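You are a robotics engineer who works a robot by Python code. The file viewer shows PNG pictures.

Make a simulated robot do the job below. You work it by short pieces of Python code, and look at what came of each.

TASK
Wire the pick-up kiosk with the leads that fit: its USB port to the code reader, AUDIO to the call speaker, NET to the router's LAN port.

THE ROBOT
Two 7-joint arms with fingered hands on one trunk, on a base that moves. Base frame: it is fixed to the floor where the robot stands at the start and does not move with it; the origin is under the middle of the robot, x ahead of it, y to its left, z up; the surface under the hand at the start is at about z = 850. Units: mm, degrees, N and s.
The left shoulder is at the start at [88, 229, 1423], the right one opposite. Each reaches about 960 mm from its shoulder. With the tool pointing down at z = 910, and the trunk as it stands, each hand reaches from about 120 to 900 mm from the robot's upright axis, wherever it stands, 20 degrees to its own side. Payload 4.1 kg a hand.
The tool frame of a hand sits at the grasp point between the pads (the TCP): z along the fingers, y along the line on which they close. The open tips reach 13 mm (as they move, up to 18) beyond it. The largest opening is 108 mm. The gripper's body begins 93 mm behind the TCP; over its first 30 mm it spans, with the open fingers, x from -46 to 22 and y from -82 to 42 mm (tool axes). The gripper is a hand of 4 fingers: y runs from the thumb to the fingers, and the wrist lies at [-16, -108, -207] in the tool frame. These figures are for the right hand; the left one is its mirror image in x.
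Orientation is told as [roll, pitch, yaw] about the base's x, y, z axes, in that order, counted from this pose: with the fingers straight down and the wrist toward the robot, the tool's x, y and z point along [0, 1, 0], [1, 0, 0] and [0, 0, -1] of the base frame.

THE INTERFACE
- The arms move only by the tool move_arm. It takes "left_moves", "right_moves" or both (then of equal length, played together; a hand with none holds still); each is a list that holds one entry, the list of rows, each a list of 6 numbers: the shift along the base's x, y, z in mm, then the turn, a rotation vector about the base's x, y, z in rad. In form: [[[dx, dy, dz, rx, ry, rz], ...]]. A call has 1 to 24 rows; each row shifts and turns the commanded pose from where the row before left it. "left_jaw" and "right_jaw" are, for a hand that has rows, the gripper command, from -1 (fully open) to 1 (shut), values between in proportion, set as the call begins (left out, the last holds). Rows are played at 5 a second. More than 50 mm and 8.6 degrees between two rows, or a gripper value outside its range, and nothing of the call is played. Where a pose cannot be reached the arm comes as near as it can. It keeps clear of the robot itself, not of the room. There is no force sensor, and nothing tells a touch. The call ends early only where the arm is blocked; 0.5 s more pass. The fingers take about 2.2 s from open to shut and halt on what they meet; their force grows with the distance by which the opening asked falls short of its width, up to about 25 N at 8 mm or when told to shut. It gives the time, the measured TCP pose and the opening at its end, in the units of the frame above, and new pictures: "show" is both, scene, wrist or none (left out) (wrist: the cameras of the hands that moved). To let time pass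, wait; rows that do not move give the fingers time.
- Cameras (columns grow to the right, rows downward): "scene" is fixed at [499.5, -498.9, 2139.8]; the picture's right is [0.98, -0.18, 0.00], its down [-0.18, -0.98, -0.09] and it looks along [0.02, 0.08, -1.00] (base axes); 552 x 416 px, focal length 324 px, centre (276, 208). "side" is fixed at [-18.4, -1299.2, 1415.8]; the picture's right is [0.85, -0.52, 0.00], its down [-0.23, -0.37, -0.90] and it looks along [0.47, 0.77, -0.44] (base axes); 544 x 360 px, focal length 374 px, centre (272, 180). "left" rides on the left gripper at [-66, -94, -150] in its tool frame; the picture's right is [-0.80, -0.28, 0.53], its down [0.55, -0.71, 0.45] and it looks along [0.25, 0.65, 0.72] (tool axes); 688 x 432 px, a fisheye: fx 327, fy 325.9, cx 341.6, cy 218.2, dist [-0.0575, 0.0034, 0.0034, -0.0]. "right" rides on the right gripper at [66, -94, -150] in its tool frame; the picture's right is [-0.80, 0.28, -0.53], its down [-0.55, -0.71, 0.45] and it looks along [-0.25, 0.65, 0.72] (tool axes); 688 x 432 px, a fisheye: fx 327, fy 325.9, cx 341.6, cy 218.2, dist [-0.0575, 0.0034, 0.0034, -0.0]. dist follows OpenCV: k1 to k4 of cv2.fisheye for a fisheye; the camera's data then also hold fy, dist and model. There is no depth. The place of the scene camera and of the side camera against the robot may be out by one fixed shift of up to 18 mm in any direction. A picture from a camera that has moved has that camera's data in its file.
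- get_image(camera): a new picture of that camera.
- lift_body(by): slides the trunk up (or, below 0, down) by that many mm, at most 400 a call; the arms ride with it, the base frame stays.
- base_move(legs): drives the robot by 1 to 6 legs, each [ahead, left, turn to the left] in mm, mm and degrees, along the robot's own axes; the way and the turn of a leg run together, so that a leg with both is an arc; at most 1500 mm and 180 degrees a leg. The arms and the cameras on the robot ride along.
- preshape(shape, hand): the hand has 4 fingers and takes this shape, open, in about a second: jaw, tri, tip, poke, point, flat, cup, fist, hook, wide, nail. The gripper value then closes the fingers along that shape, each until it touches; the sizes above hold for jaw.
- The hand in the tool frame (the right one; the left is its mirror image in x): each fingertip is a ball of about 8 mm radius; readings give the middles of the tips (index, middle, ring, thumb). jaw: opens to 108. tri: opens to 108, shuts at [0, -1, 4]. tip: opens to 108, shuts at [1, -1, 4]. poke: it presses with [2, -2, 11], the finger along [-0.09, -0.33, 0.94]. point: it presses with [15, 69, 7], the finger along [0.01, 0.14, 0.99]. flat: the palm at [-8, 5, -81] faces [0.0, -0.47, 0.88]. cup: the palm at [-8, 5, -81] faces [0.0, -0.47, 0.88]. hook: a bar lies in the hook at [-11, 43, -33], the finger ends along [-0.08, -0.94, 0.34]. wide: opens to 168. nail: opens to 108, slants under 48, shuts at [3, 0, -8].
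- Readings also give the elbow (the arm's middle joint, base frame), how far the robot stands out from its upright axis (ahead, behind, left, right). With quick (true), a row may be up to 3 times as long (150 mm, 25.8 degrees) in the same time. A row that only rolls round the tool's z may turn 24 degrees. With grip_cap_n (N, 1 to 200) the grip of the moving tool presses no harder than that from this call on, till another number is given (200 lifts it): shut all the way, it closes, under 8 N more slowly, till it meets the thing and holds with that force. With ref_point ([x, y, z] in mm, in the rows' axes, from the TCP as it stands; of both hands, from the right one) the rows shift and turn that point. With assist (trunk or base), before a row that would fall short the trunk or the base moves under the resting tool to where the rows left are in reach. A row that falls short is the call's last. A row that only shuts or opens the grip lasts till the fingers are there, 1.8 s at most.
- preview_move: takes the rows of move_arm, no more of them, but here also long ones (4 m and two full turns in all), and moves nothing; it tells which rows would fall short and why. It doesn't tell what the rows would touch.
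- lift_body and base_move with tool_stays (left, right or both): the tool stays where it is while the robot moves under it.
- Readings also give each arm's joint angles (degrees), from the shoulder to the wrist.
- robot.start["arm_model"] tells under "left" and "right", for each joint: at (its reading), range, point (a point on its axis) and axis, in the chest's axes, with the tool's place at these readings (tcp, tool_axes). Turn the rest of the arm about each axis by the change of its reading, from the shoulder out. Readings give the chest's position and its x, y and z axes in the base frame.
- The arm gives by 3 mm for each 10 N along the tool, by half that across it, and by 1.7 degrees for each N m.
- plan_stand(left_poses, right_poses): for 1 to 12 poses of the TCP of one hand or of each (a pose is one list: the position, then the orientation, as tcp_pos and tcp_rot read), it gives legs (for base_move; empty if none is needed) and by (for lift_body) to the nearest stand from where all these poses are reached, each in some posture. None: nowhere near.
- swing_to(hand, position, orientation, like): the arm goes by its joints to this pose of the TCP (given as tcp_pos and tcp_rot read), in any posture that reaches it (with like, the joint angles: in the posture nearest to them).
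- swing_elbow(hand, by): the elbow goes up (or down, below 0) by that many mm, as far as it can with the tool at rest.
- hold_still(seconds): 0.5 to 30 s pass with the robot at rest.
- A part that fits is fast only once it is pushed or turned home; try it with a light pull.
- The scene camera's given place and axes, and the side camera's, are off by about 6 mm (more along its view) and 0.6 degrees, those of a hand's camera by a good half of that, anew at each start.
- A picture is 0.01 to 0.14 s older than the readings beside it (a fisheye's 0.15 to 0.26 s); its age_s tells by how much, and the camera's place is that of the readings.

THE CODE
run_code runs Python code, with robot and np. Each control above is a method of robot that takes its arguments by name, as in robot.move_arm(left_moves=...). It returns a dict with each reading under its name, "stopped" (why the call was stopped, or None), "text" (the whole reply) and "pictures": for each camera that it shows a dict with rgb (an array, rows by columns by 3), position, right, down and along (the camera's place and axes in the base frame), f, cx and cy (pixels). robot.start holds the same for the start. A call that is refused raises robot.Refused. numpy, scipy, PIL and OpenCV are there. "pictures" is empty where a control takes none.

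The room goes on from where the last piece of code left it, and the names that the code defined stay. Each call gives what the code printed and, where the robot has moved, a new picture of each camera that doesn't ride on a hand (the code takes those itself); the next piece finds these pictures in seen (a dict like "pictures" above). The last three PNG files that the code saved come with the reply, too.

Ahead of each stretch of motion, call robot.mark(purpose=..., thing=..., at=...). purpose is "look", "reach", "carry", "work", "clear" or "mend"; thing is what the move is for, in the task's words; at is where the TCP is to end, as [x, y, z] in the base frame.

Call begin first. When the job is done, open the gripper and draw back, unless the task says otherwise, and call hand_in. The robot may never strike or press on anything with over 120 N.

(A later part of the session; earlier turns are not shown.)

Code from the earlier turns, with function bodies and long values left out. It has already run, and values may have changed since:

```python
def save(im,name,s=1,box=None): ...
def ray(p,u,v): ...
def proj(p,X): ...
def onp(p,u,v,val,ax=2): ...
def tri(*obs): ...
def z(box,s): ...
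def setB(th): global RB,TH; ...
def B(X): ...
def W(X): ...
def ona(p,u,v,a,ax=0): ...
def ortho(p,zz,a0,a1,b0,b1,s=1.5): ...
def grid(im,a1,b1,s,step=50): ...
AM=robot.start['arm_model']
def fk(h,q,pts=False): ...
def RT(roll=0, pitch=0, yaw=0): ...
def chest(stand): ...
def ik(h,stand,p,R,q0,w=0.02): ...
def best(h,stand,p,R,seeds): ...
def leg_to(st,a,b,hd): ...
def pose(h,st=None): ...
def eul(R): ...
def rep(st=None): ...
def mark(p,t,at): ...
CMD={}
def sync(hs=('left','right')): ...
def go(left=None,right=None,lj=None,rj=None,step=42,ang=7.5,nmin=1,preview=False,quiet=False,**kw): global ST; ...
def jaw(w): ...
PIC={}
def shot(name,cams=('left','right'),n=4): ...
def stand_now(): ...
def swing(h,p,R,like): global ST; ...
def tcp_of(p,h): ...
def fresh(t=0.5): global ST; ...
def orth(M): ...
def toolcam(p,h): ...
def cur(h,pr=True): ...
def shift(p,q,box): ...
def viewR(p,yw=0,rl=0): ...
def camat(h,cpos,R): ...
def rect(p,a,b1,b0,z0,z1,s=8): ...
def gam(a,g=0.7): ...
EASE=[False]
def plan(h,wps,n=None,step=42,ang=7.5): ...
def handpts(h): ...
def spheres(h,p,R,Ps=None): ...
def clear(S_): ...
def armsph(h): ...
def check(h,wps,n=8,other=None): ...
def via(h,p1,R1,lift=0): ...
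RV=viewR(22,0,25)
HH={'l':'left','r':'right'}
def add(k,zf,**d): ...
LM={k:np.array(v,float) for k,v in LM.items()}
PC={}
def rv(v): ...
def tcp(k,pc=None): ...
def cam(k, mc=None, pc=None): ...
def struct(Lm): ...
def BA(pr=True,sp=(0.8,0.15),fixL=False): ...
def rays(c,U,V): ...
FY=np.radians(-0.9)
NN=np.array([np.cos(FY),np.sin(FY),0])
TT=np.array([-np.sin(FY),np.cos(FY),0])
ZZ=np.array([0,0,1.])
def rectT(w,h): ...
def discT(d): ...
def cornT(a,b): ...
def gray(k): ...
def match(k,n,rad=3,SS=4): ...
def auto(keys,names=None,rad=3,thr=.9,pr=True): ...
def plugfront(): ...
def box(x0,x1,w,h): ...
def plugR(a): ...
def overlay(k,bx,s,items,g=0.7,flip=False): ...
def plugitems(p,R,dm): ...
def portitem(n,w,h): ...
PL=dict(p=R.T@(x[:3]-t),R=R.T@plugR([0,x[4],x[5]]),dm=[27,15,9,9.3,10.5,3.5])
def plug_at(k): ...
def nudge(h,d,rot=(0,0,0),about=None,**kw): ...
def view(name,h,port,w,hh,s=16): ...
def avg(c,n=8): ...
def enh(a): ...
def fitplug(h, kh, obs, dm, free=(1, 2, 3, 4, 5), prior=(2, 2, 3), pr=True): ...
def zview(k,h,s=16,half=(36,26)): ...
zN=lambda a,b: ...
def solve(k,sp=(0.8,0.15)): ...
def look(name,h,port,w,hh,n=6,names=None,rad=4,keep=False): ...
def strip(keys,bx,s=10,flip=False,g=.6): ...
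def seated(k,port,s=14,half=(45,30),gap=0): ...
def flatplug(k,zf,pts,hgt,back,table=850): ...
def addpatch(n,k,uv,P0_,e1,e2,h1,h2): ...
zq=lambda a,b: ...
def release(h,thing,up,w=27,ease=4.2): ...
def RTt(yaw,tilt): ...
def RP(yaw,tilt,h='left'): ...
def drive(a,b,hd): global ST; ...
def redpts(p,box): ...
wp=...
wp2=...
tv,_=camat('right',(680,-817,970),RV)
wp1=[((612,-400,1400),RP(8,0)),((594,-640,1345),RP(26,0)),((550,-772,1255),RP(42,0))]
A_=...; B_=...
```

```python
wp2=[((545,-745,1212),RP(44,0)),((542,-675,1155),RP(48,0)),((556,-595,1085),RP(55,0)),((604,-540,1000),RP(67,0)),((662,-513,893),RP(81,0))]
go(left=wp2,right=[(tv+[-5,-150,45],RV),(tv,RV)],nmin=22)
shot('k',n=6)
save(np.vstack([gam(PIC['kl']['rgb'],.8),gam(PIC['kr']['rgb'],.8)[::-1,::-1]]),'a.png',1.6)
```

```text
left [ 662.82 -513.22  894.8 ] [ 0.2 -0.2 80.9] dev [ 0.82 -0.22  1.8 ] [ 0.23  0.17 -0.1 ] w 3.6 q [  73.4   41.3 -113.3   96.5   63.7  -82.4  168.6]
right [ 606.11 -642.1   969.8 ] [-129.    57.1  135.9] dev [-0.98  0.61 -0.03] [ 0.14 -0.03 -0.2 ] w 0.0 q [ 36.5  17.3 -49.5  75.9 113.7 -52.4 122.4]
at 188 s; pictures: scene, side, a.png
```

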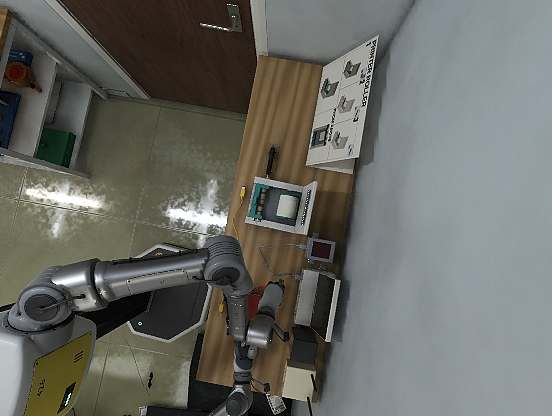

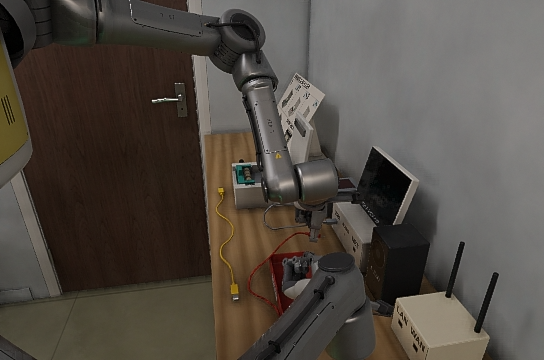

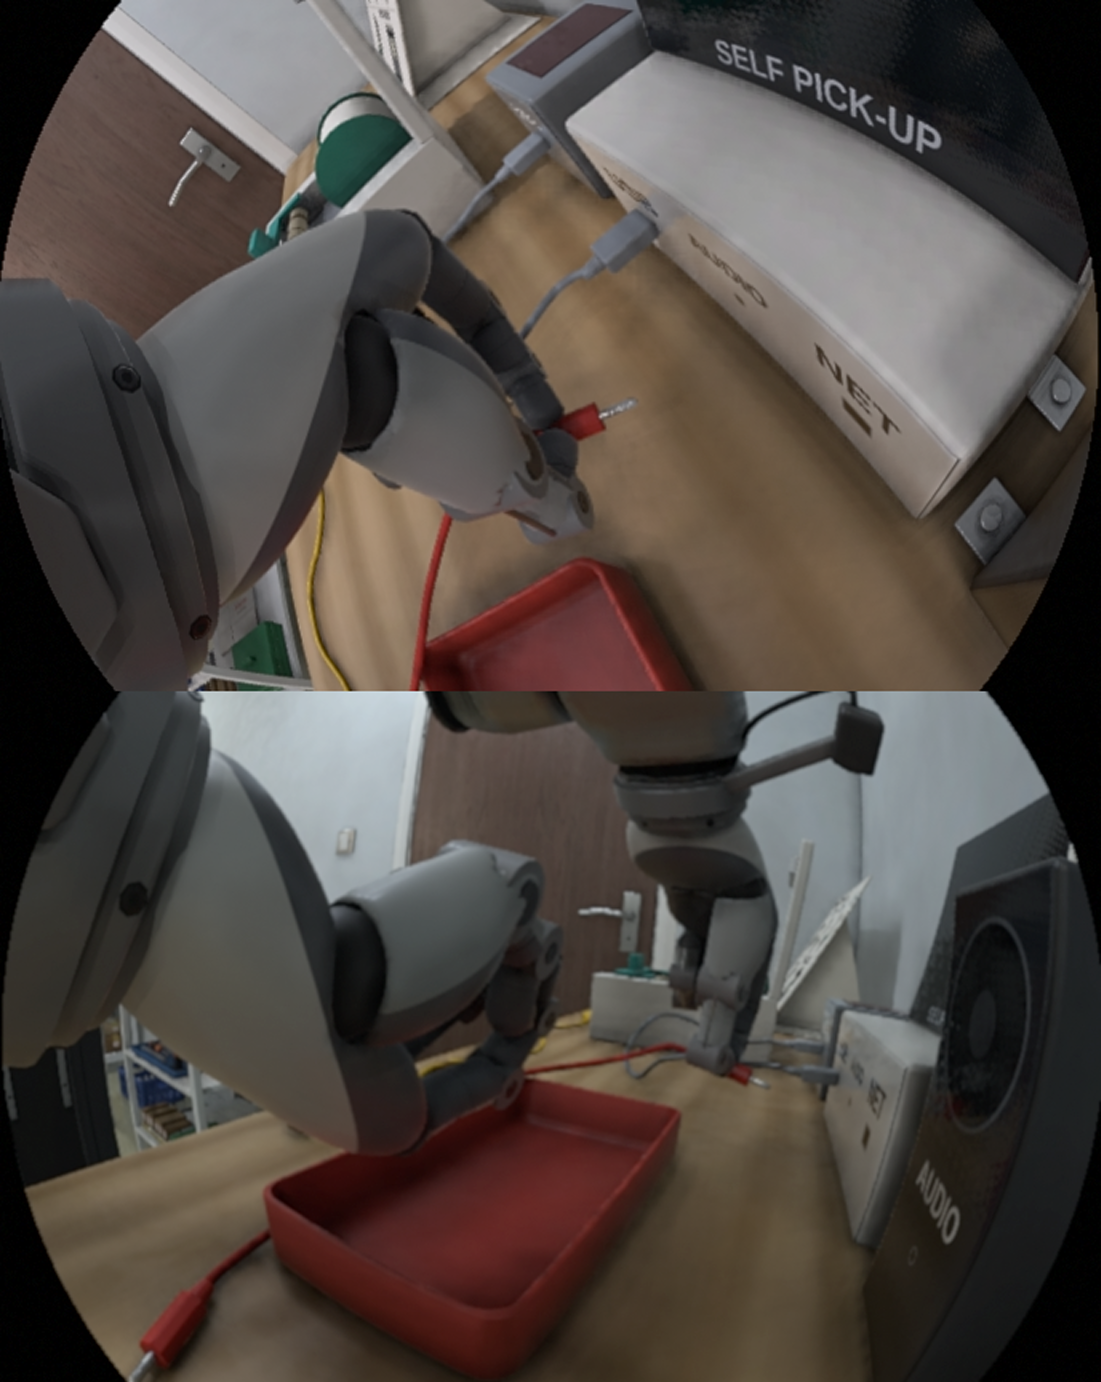

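```python
auto(['kl'],['kA','kN','wFL','wFR','wBL','wBR','s1','s2','s3','s4'],4);auto(['kr'],['kA','kN','s2','s3','s4'],4)
solve('kl');solve('kr');print(PC['kl'],PC['kr'])
save(gam(PIC['kl']['rgb'],.7),'a.png',14,(320,230,410,300))
zf=zview('kr','left');p,Rp=plug_at('kl');u=proj(cam('kr'),p).round().astype(int);bx=(u[0]-36,u[1]-26,u[0]+36,u[1]+26)
save(overlay('kr',bx,16,[],flip=True),'b.png')
print(AM['left']['range'])
```

```text
kl [('kA', np.float64(0.96), [-1.3, 0.2]), ('kN', np.float64(0.99), [-1.4, 0.5]), ('wFL', np.float64(0.99), [-0.9, 0.0]), ('wFR', np.float64(0.99), [-0.3, 0.1]), ('s1', np.float64(0.98), [-0.7, 0.6]), ('s2', np.float64(0.98), [-0.9, 0.5]), ('s3', np.float64(0.98), [-0.9, 0.7])]
kr [('kA', np.float64(0.97), [-1.8, -0.2]), ('kN', np.float64(0.98), [-2.0, -0.2])]
[ 0.6  -0.49 -0.05 -0.13 -0.13  0.02] [-1.43  0.17 -0.11  0.02  0.06  0.11]
[[-66.0, 170.0], [-23.0, 147.0], [-147.0, 147.0], [2.0, 144.0], [-164.0, 164.0], [-115.0, 115.0], [-172.0, 172.0]]
at 188 s; pictures: a.png, b.png
```

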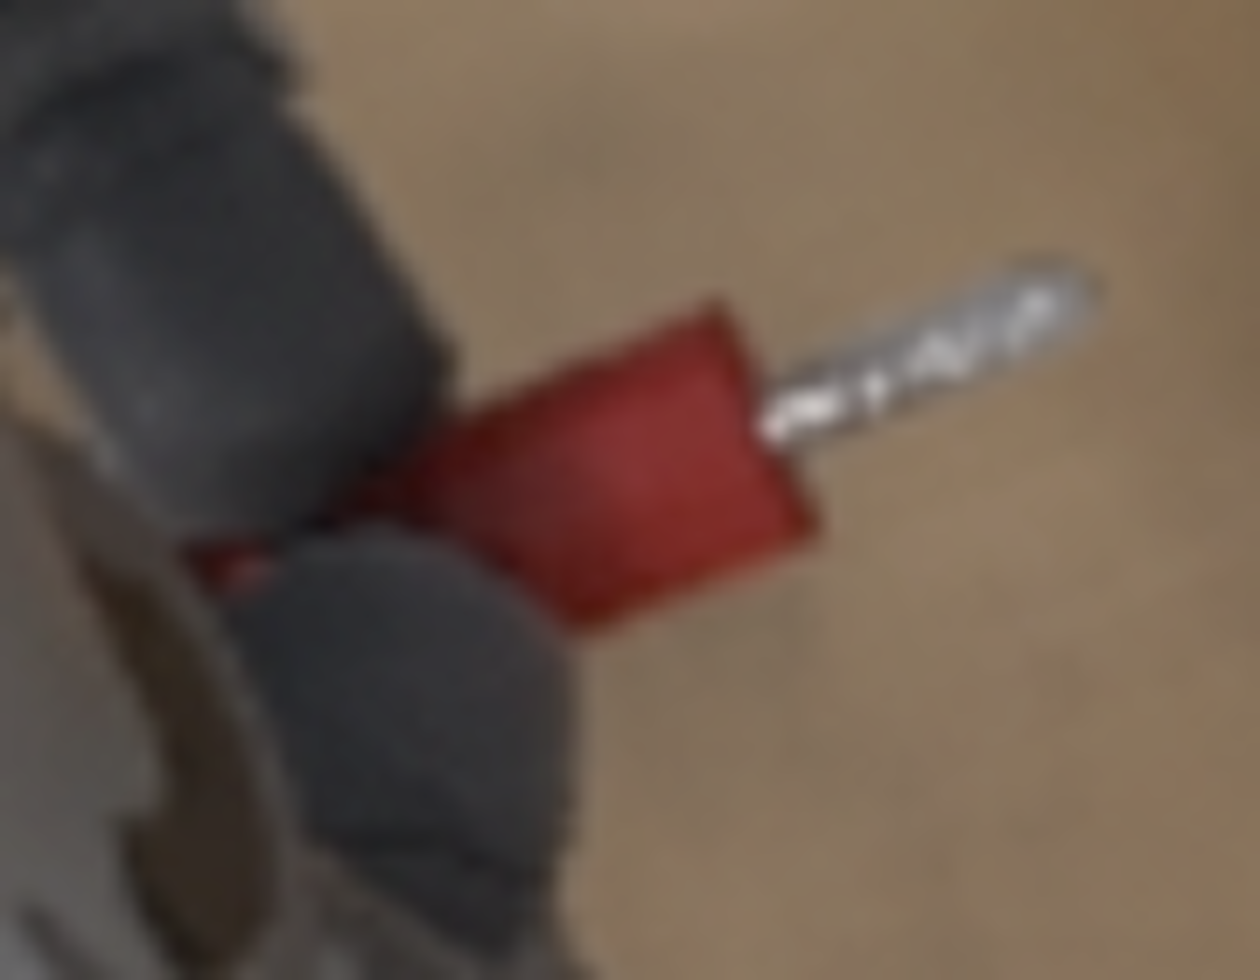

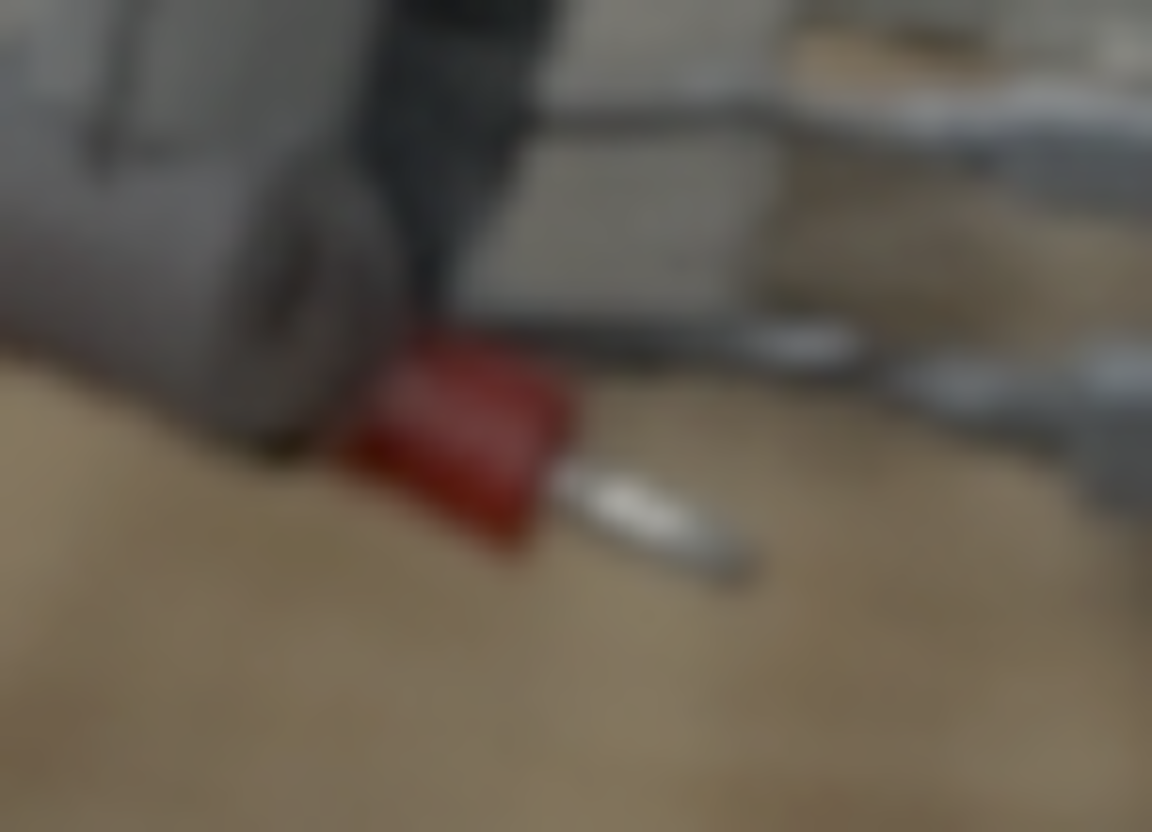

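```python
zl_=z((320,230),14);zr=zview('kr','left');PLg=dict(PL)
def fitred(obs,prior=(12,15,15),free=(1,2,3)):
    fitplug('left',None,obs,[27.5,9,9,14,3.5,3.5],free=free,prior=prior)
obsA=[('kl',zl_,('b',0,1,1),None,(720,295),.4),('kl',zl_,('b',0,-1,-1),None,(823,537),.4),
('kl',zl_,('b',0,1,1),('b',-1,1,1),[(700,303),(580,355),(462,405)],.25),('kl',zl_,('b',0,-1,-1),('b',-1,-1,-1),[(800,547),(700,590),(590,637)],.25),
('kl',zl_,('t',0,0,0),('t',1,0,0),[(800,408),(930,354),(1050,302)],.25),('kl',zl_,('t',1,0,0),None,(1090,284),.5),
('kr',zr,('t',0,0,0),('t',1,0,0),[(575,487),(640,518),(735,562)],.3),('kr',zr,('t',1,0,0),None,(752,570),.5),
('kr',zr,('b',0,1,1),('b',-1,1,1),[(445,330),(570,380)],.4),('kr',zr,('b',0,-1,-1),('b',-1,-1,-1),[(345,465),(430,510),(510,555)],.4),('kr',zr,('b',0,-1,-1),None,(520,563),.5)]
fitred(obsA)
view('k','left','kA',3.8,3.8)
```

```text
p [-20.62   1.93   0.8 ] ang [ 6.06 13.46 -2.81] dims [27.5   8.05  8.12 13.73  3.5   3.5 ] sd [0.15 0.11 0.14 3.27 1.   0.8 ] res [-0.1  0.2  0.9  0.2  0.4 -0.2 -0.4  0.7  0.1 -0.4  0.1  0.5  0.3 -0.  -0.   0.4  0.2 -0.3 -0.4 -0.4 -1.1  0.4  1.1  0.7 -0.1  1.3  1.2  0.5  0.9
 -0.2 -1.9 -1.8 -0.5]
tip - port (n,t,z) [-51.69  -4.87   1.92] plug rpy [  6.13  13.63 -11.88] tcp-cmd [0.72 0.64 1.82]
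at 188 s; pictures: a.png, b.png
```

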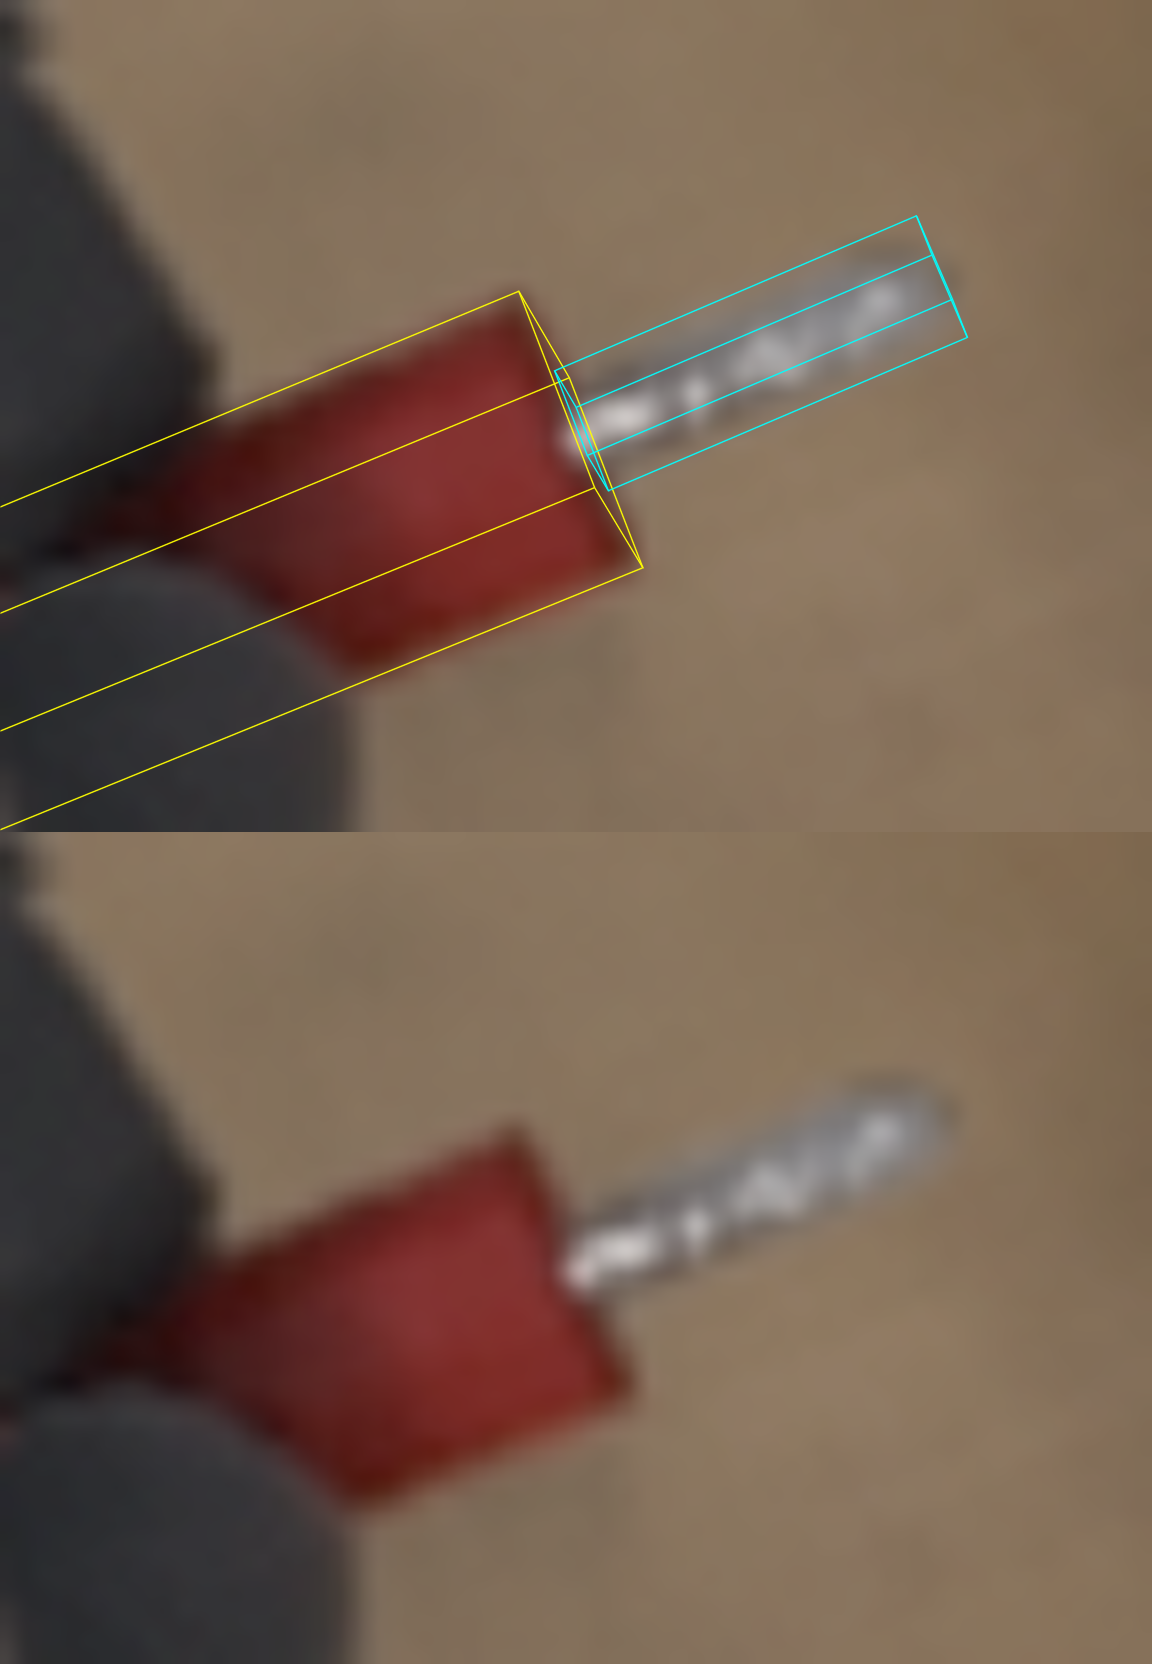

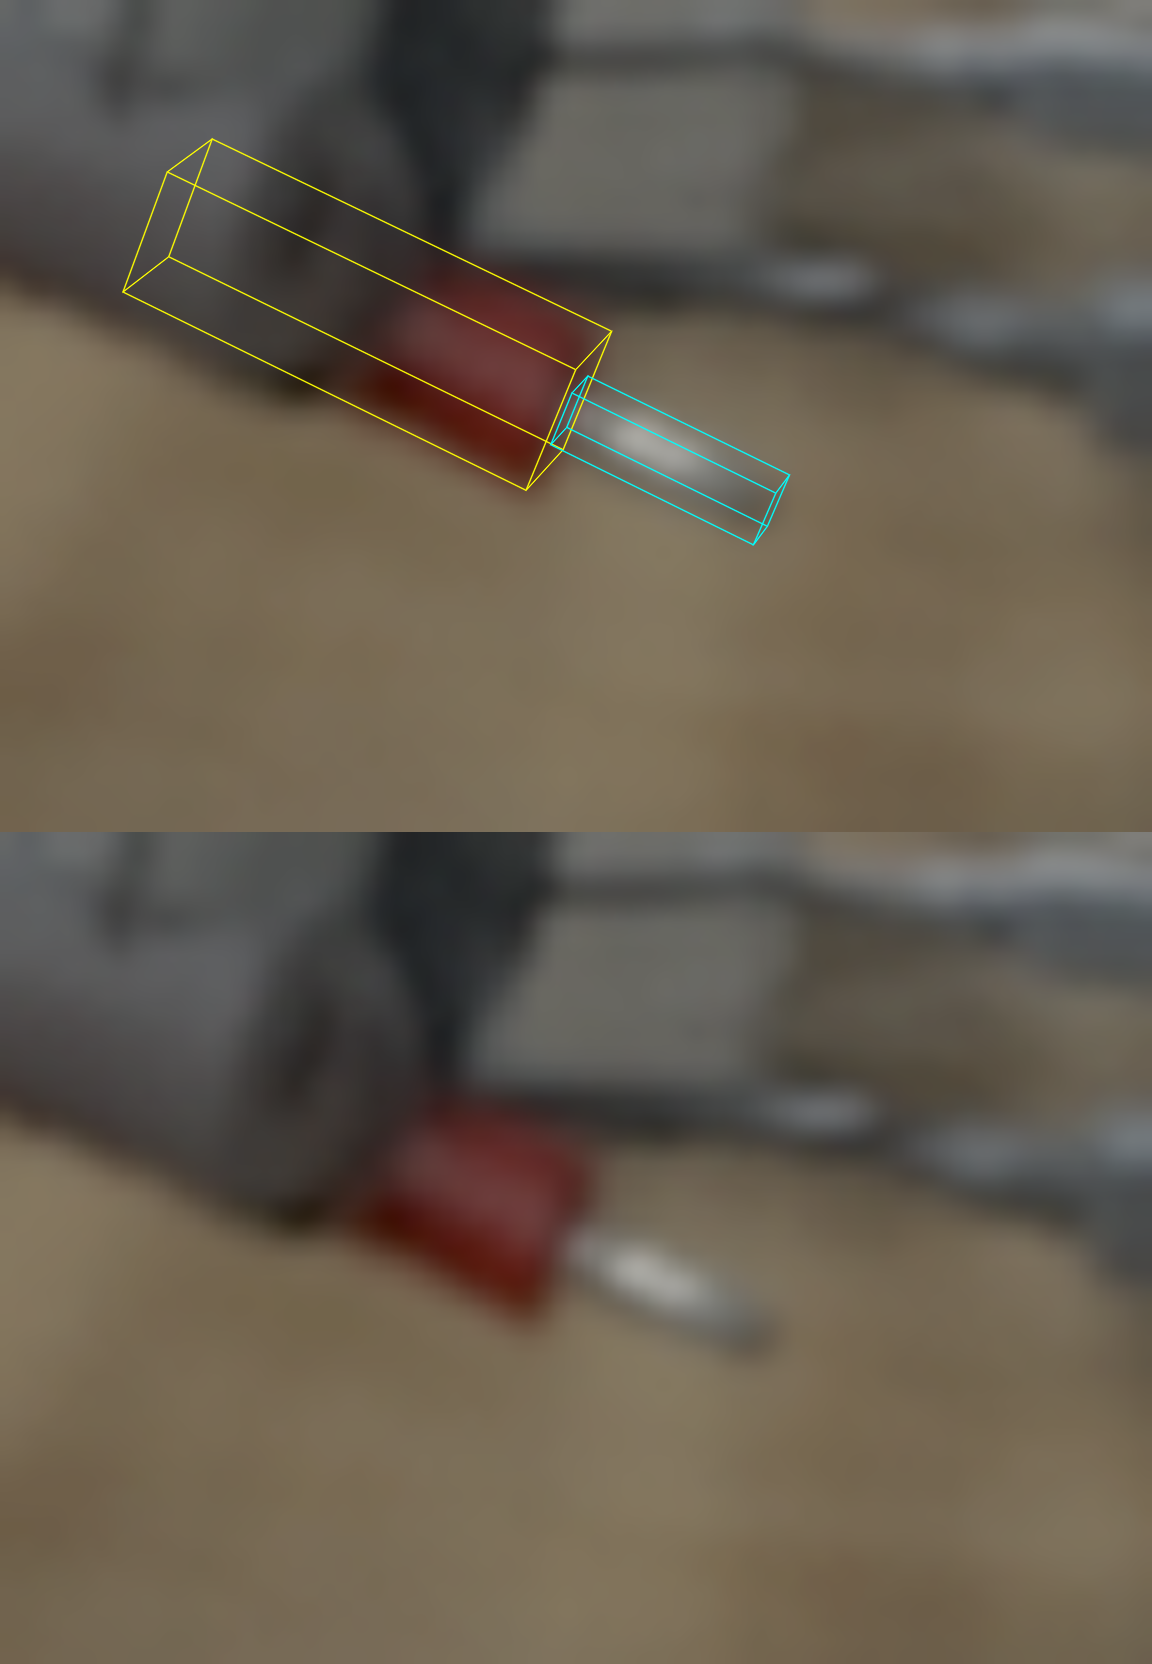

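```python
def aim(k,port,gap,roll=None,off=(0,0),pitch=0,yawo=0):
    # new commanded pose: plug axis along NN, tip 'gap' before the port. roll=None: keep the hand's y level; else plug roll
    h=HH[k[-1]];t,R=tcp(k);Rp=R@PL['R']
    def Rd(r): return plugR([r,pitch,np.degrees(FY)+yawo])@PL['R'].T
    if roll is None:
        rs=np.linspace(-30,30,601);roll=rs[np.argmin([abs(Rd(r)[2,1]) for r in rs])]
    Rn=Rd(roll);tip=LM[port]-NN*gap+TT*off[0]+ZZ*off[1]
    tn=tip-Rn@(PL['p']+PL['R'][:,0]*PL['dm'][3])
    return CMD[h][0]+(tn-t),Rn@R.T@CMD[h][1]
p1,R1=aim('kl','kA',5);print(p1,eul(R1))
check('left',[(p1,R1),(p1+NN*22,R1)],5)
go(left=[(p1,R1),(p1+NN*22,R1)],preview=True)
```

```text
[ 708.58 -515.32  882.96] [-13.64   0.11  91.9 ]
[ 667. -514.  889.] [ 55.  42. -88.  93.  47. -97. 161.] err 0.1 mrg 11 [(22, 'tray', 1), (38, 'table', 0)] arms 37
[ 677. -514.  886.] [  46.   38.  -75.   89.   36. -103.  157.] err 0.1 mrg 12 [(25, 'tray', 1), (35, 'table', 0)] arms 32
[ 691. -515.  884.] [  35.   29.  -55.   83.   16. -107.  145.] err 0.1 mrg 8 [(33, 'table', 0), (35, 'tray', 1)] arms 28
[ 707. -515.  883.] [  27.    9.  -24.   72.  -18. -102.  124.] err 0.1 mrg 13 [(32, 'table', 0), (33, 'kiosk', 2)] arms 26
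[ 731. -516.  883.] [ 29.   1. -11.  63. -31. -95. 117.] err 0.0 mrg 20 [(9, 'kiosk', 2), (24, 'screen', 16)] arms 33
5 every row is in reach
left fingertips at the last pose, as now bent (base frame): [[511.0, -727.0, 892.0], [483.0, -732.0, 943.0], [464.0, -728.0, 946.0], [504.0, -744.0, 893.0]]
at 188 s; pictures: scene, side
```

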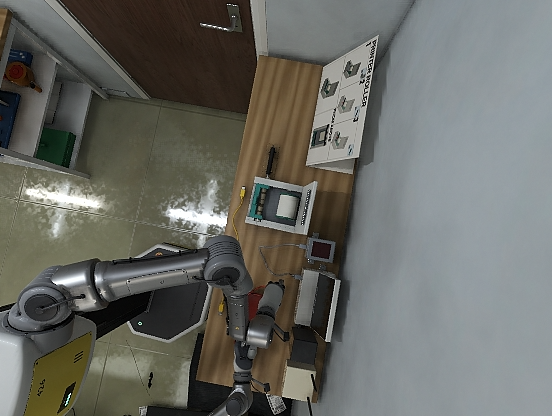

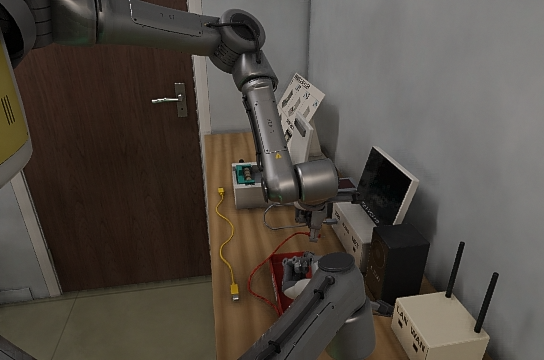

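```python
mark('carry','audio lead',p1)
go(left=[(p1,R1)],step=14,ang=4)
NM={'l':['kA','kN','wFL','wFR','wBL','wBR','s1','s2','s3','s4'],'r':['kA','kN','s2','s3']}
look('m','left','kA',3.8,3.8,names=NM)
save(np.vstack([gam(PIC['ml']['rgb'],.8),gam(PIC['mr']['rgb'],.8)[::-1,::-1]]),'c.png',1.5)
```

```text
left [ 708.86 -513.14  883.3 ] [-13.4   0.3  92.1] dev [0.27 2.18 0.34] [-0.2   0.23  0.2 ] w 3.6 q [ 56.8  39.2 -90.7  87.3  45.5 -93.7 173.1]
ml [('wFL', np.float64(0.99), [-0.6, -1.4]), ('wFR', np.float64(0.99), [-0.3, -1.2]), ('wBL', np.float64(0.97), [-0.6, -1.4]), ('s1', np.float64(0.98), [-1.3, -2.1]), ('s2', np.float64(0.98), [-1.5, -2.4]), ('s3', np.float64(0.97), [-1.5, -2.5])]
mr [('kA', np.float64(0.97), [-1.2, 0.7]), ('kN', np.float64(0.98), [-1.3, 1.3])]
tip - port (n,t,z) [-5.54 -0.41 -1.2 ] plug rpy [ 6.36  0.1  -0.78] tcp-cmd [0.18 0.14 0.7 ]
at 190 s; pictures: scene, side, a.png, b.png, c.png
```

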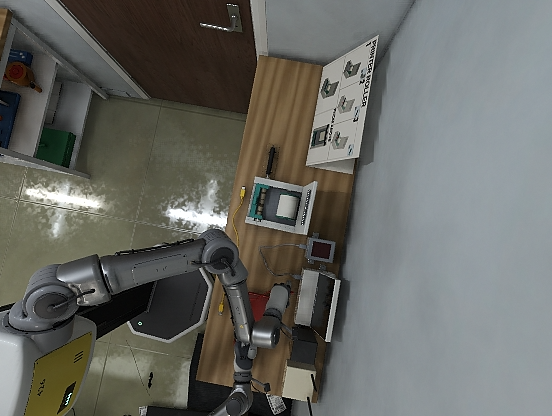

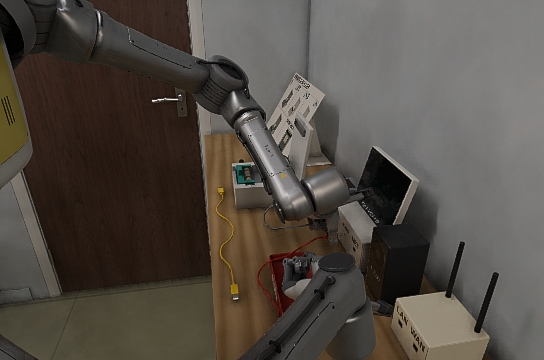

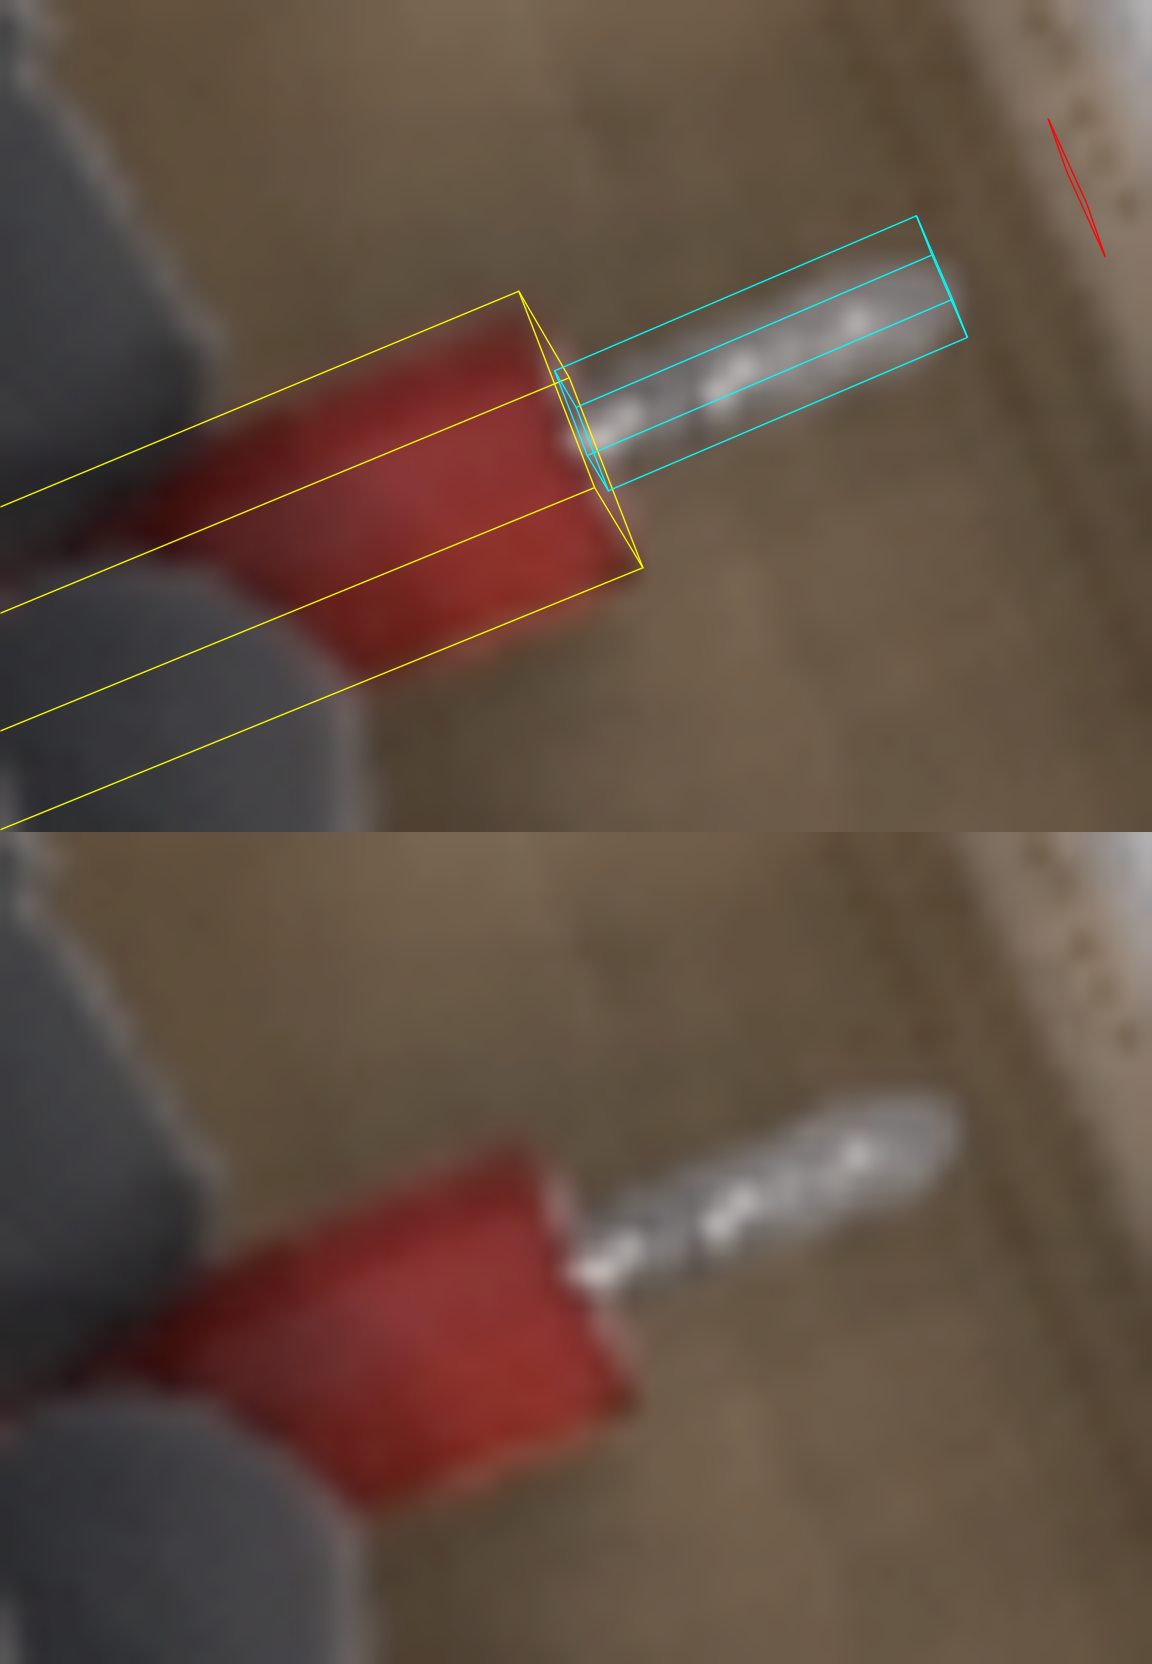

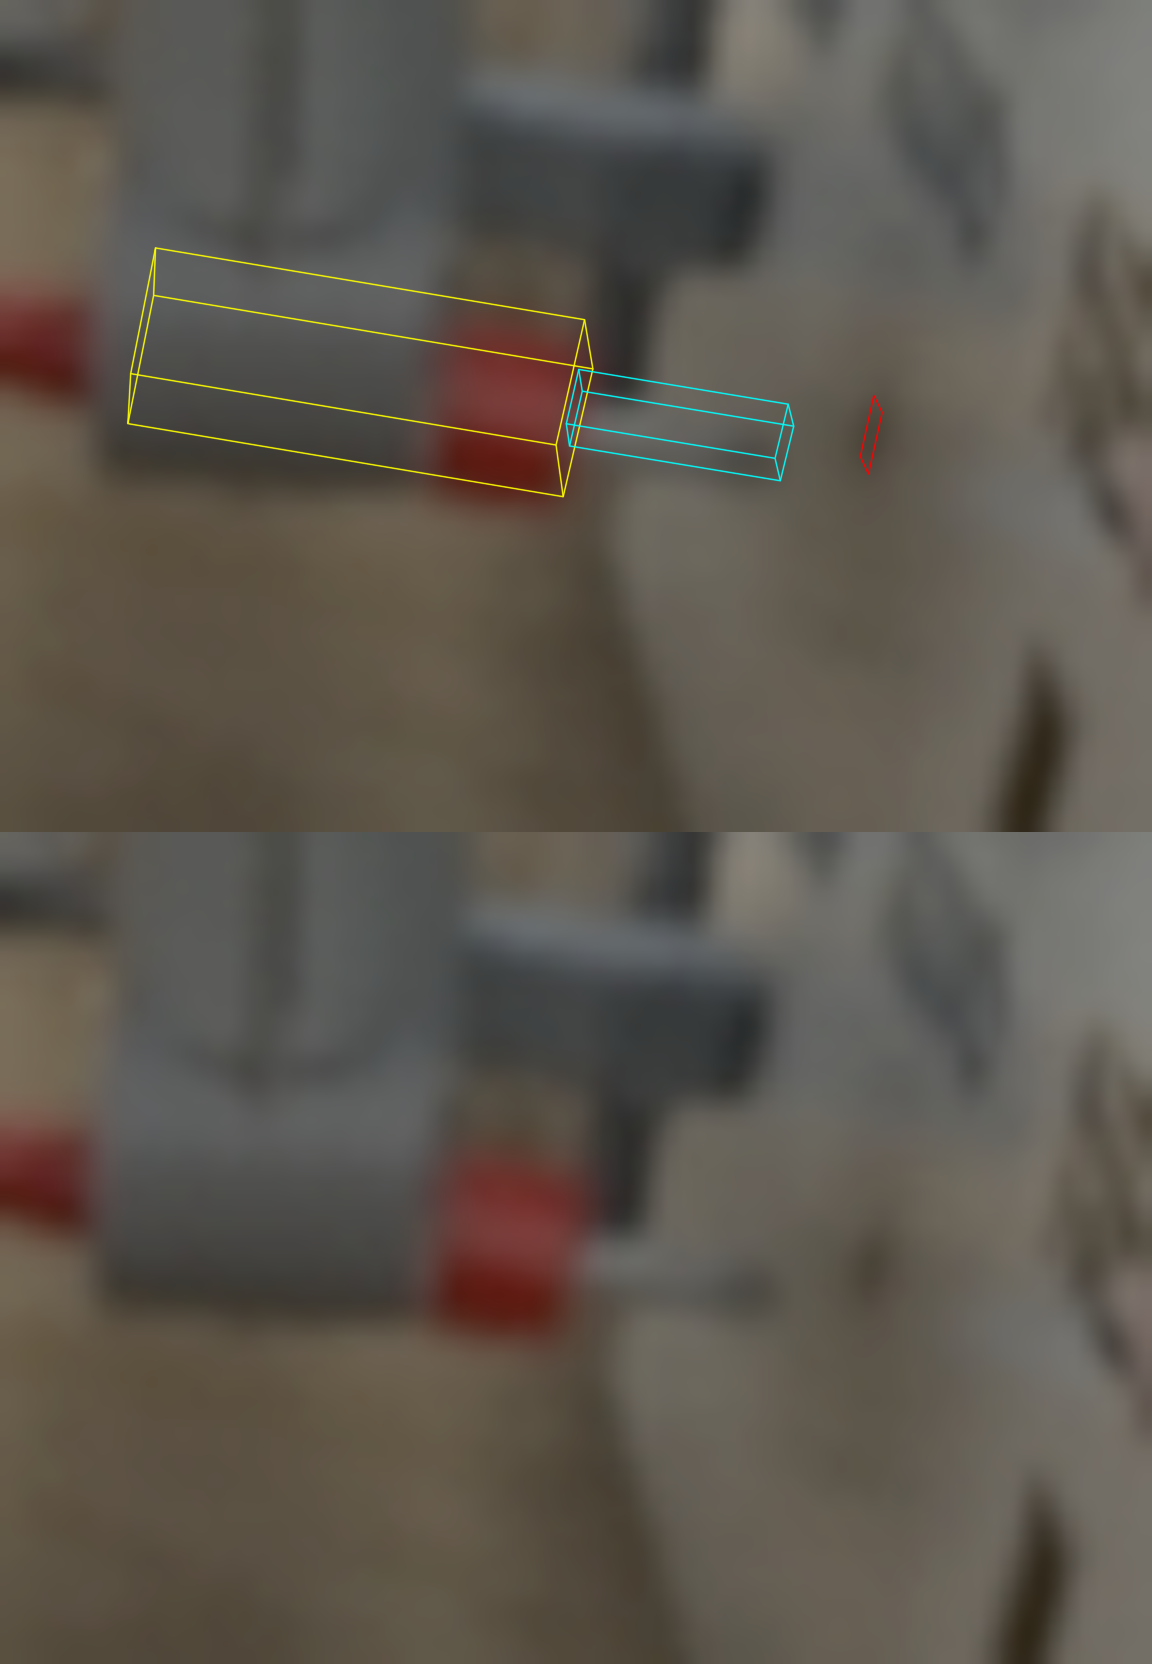

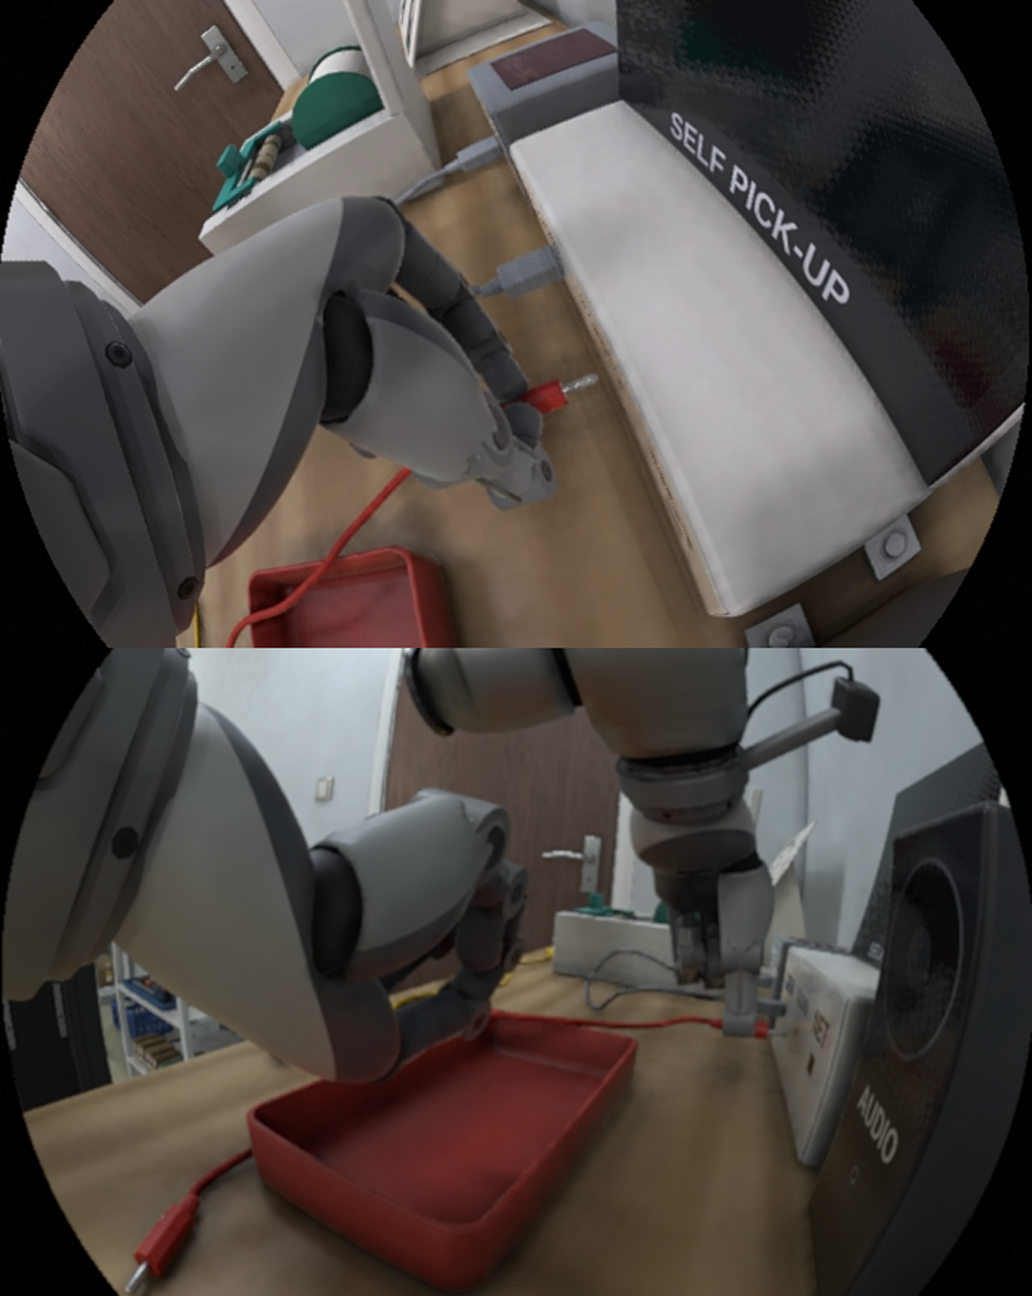

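```python
zl=zview('ml','left');zr=zview('mr','left')
obsB=[('ml',zl,('b',0,1,1),None,(520,1135),.4),('ml',zl,('b',0,-1,-1),None,(645,1410),.4),
('ml',zl,('b',0,1,1),('b',-1,1,1),[(480,1153),(350,1208),(225,1263)],.25),('ml',zl,('b',0,-1,-1),('b',-1,-1,-1),[(620,1422),(500,1472),(380,1522)],.25),
('ml',zl,('t',0,0,0),('t',1,0,0),[(600,1265),(750,1203),(900,1143)],.25),('ml',zl,('t',1,0,0),None,(958,1120),.5),
('mr',zr,('t',0,0,0),('t',1,0,0),[(600,1260),(760,1287)],.4),('mr',zr,('t',1,0,0),None,(782,1291),.6),
('mr',zr,('b',0,1,1),('b',-1,1,1),[(460,1148),(570,1168)],.35),('mr',zr,('b',0,-1,-1),('b',-1,-1,-1),[(445,1328),(545,1345)],.35),
('mr',zr,('b',0,0,0),('b',-1,0,0),[(60,1178)],.5)]
fitplug('left',None,obsB,[27.5,8.05,8.12,13.73,3.5,3.5],free=(1,2,3),prior=(12,25,15))
view('m','left','kA',3.8,3.8)
```

```text
p [-20.25   2.08   1.88] ang [ 5.71 12.86 -3.03] dims [27.5   8.04  8.18 14.09  3.5   3.5 ] sd [0.16 0.12 0.16 3.22 0.83 0.71] res [ 0.2  0.2  0.3  0.2  0.2  0.  -0.6  0.1 -0.1 -0.3 -0.9 -0.3  0.7 -0.7 -0.3 -0.2  0.1 -0.2  0.1  0.3 -0.2  0.1 -0.2 -0.2  0.5  0.5 -0.2 -0.   0.1
  0.7]
tip - port (n,t,z) [-5.29 -0.33 -2.2 ] plug rpy [ 6.06 -0.5  -1.  ] tcp-cmd [0.18 0.14 0.7 ]
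at 190 s; pictures: a.png, b.png
```

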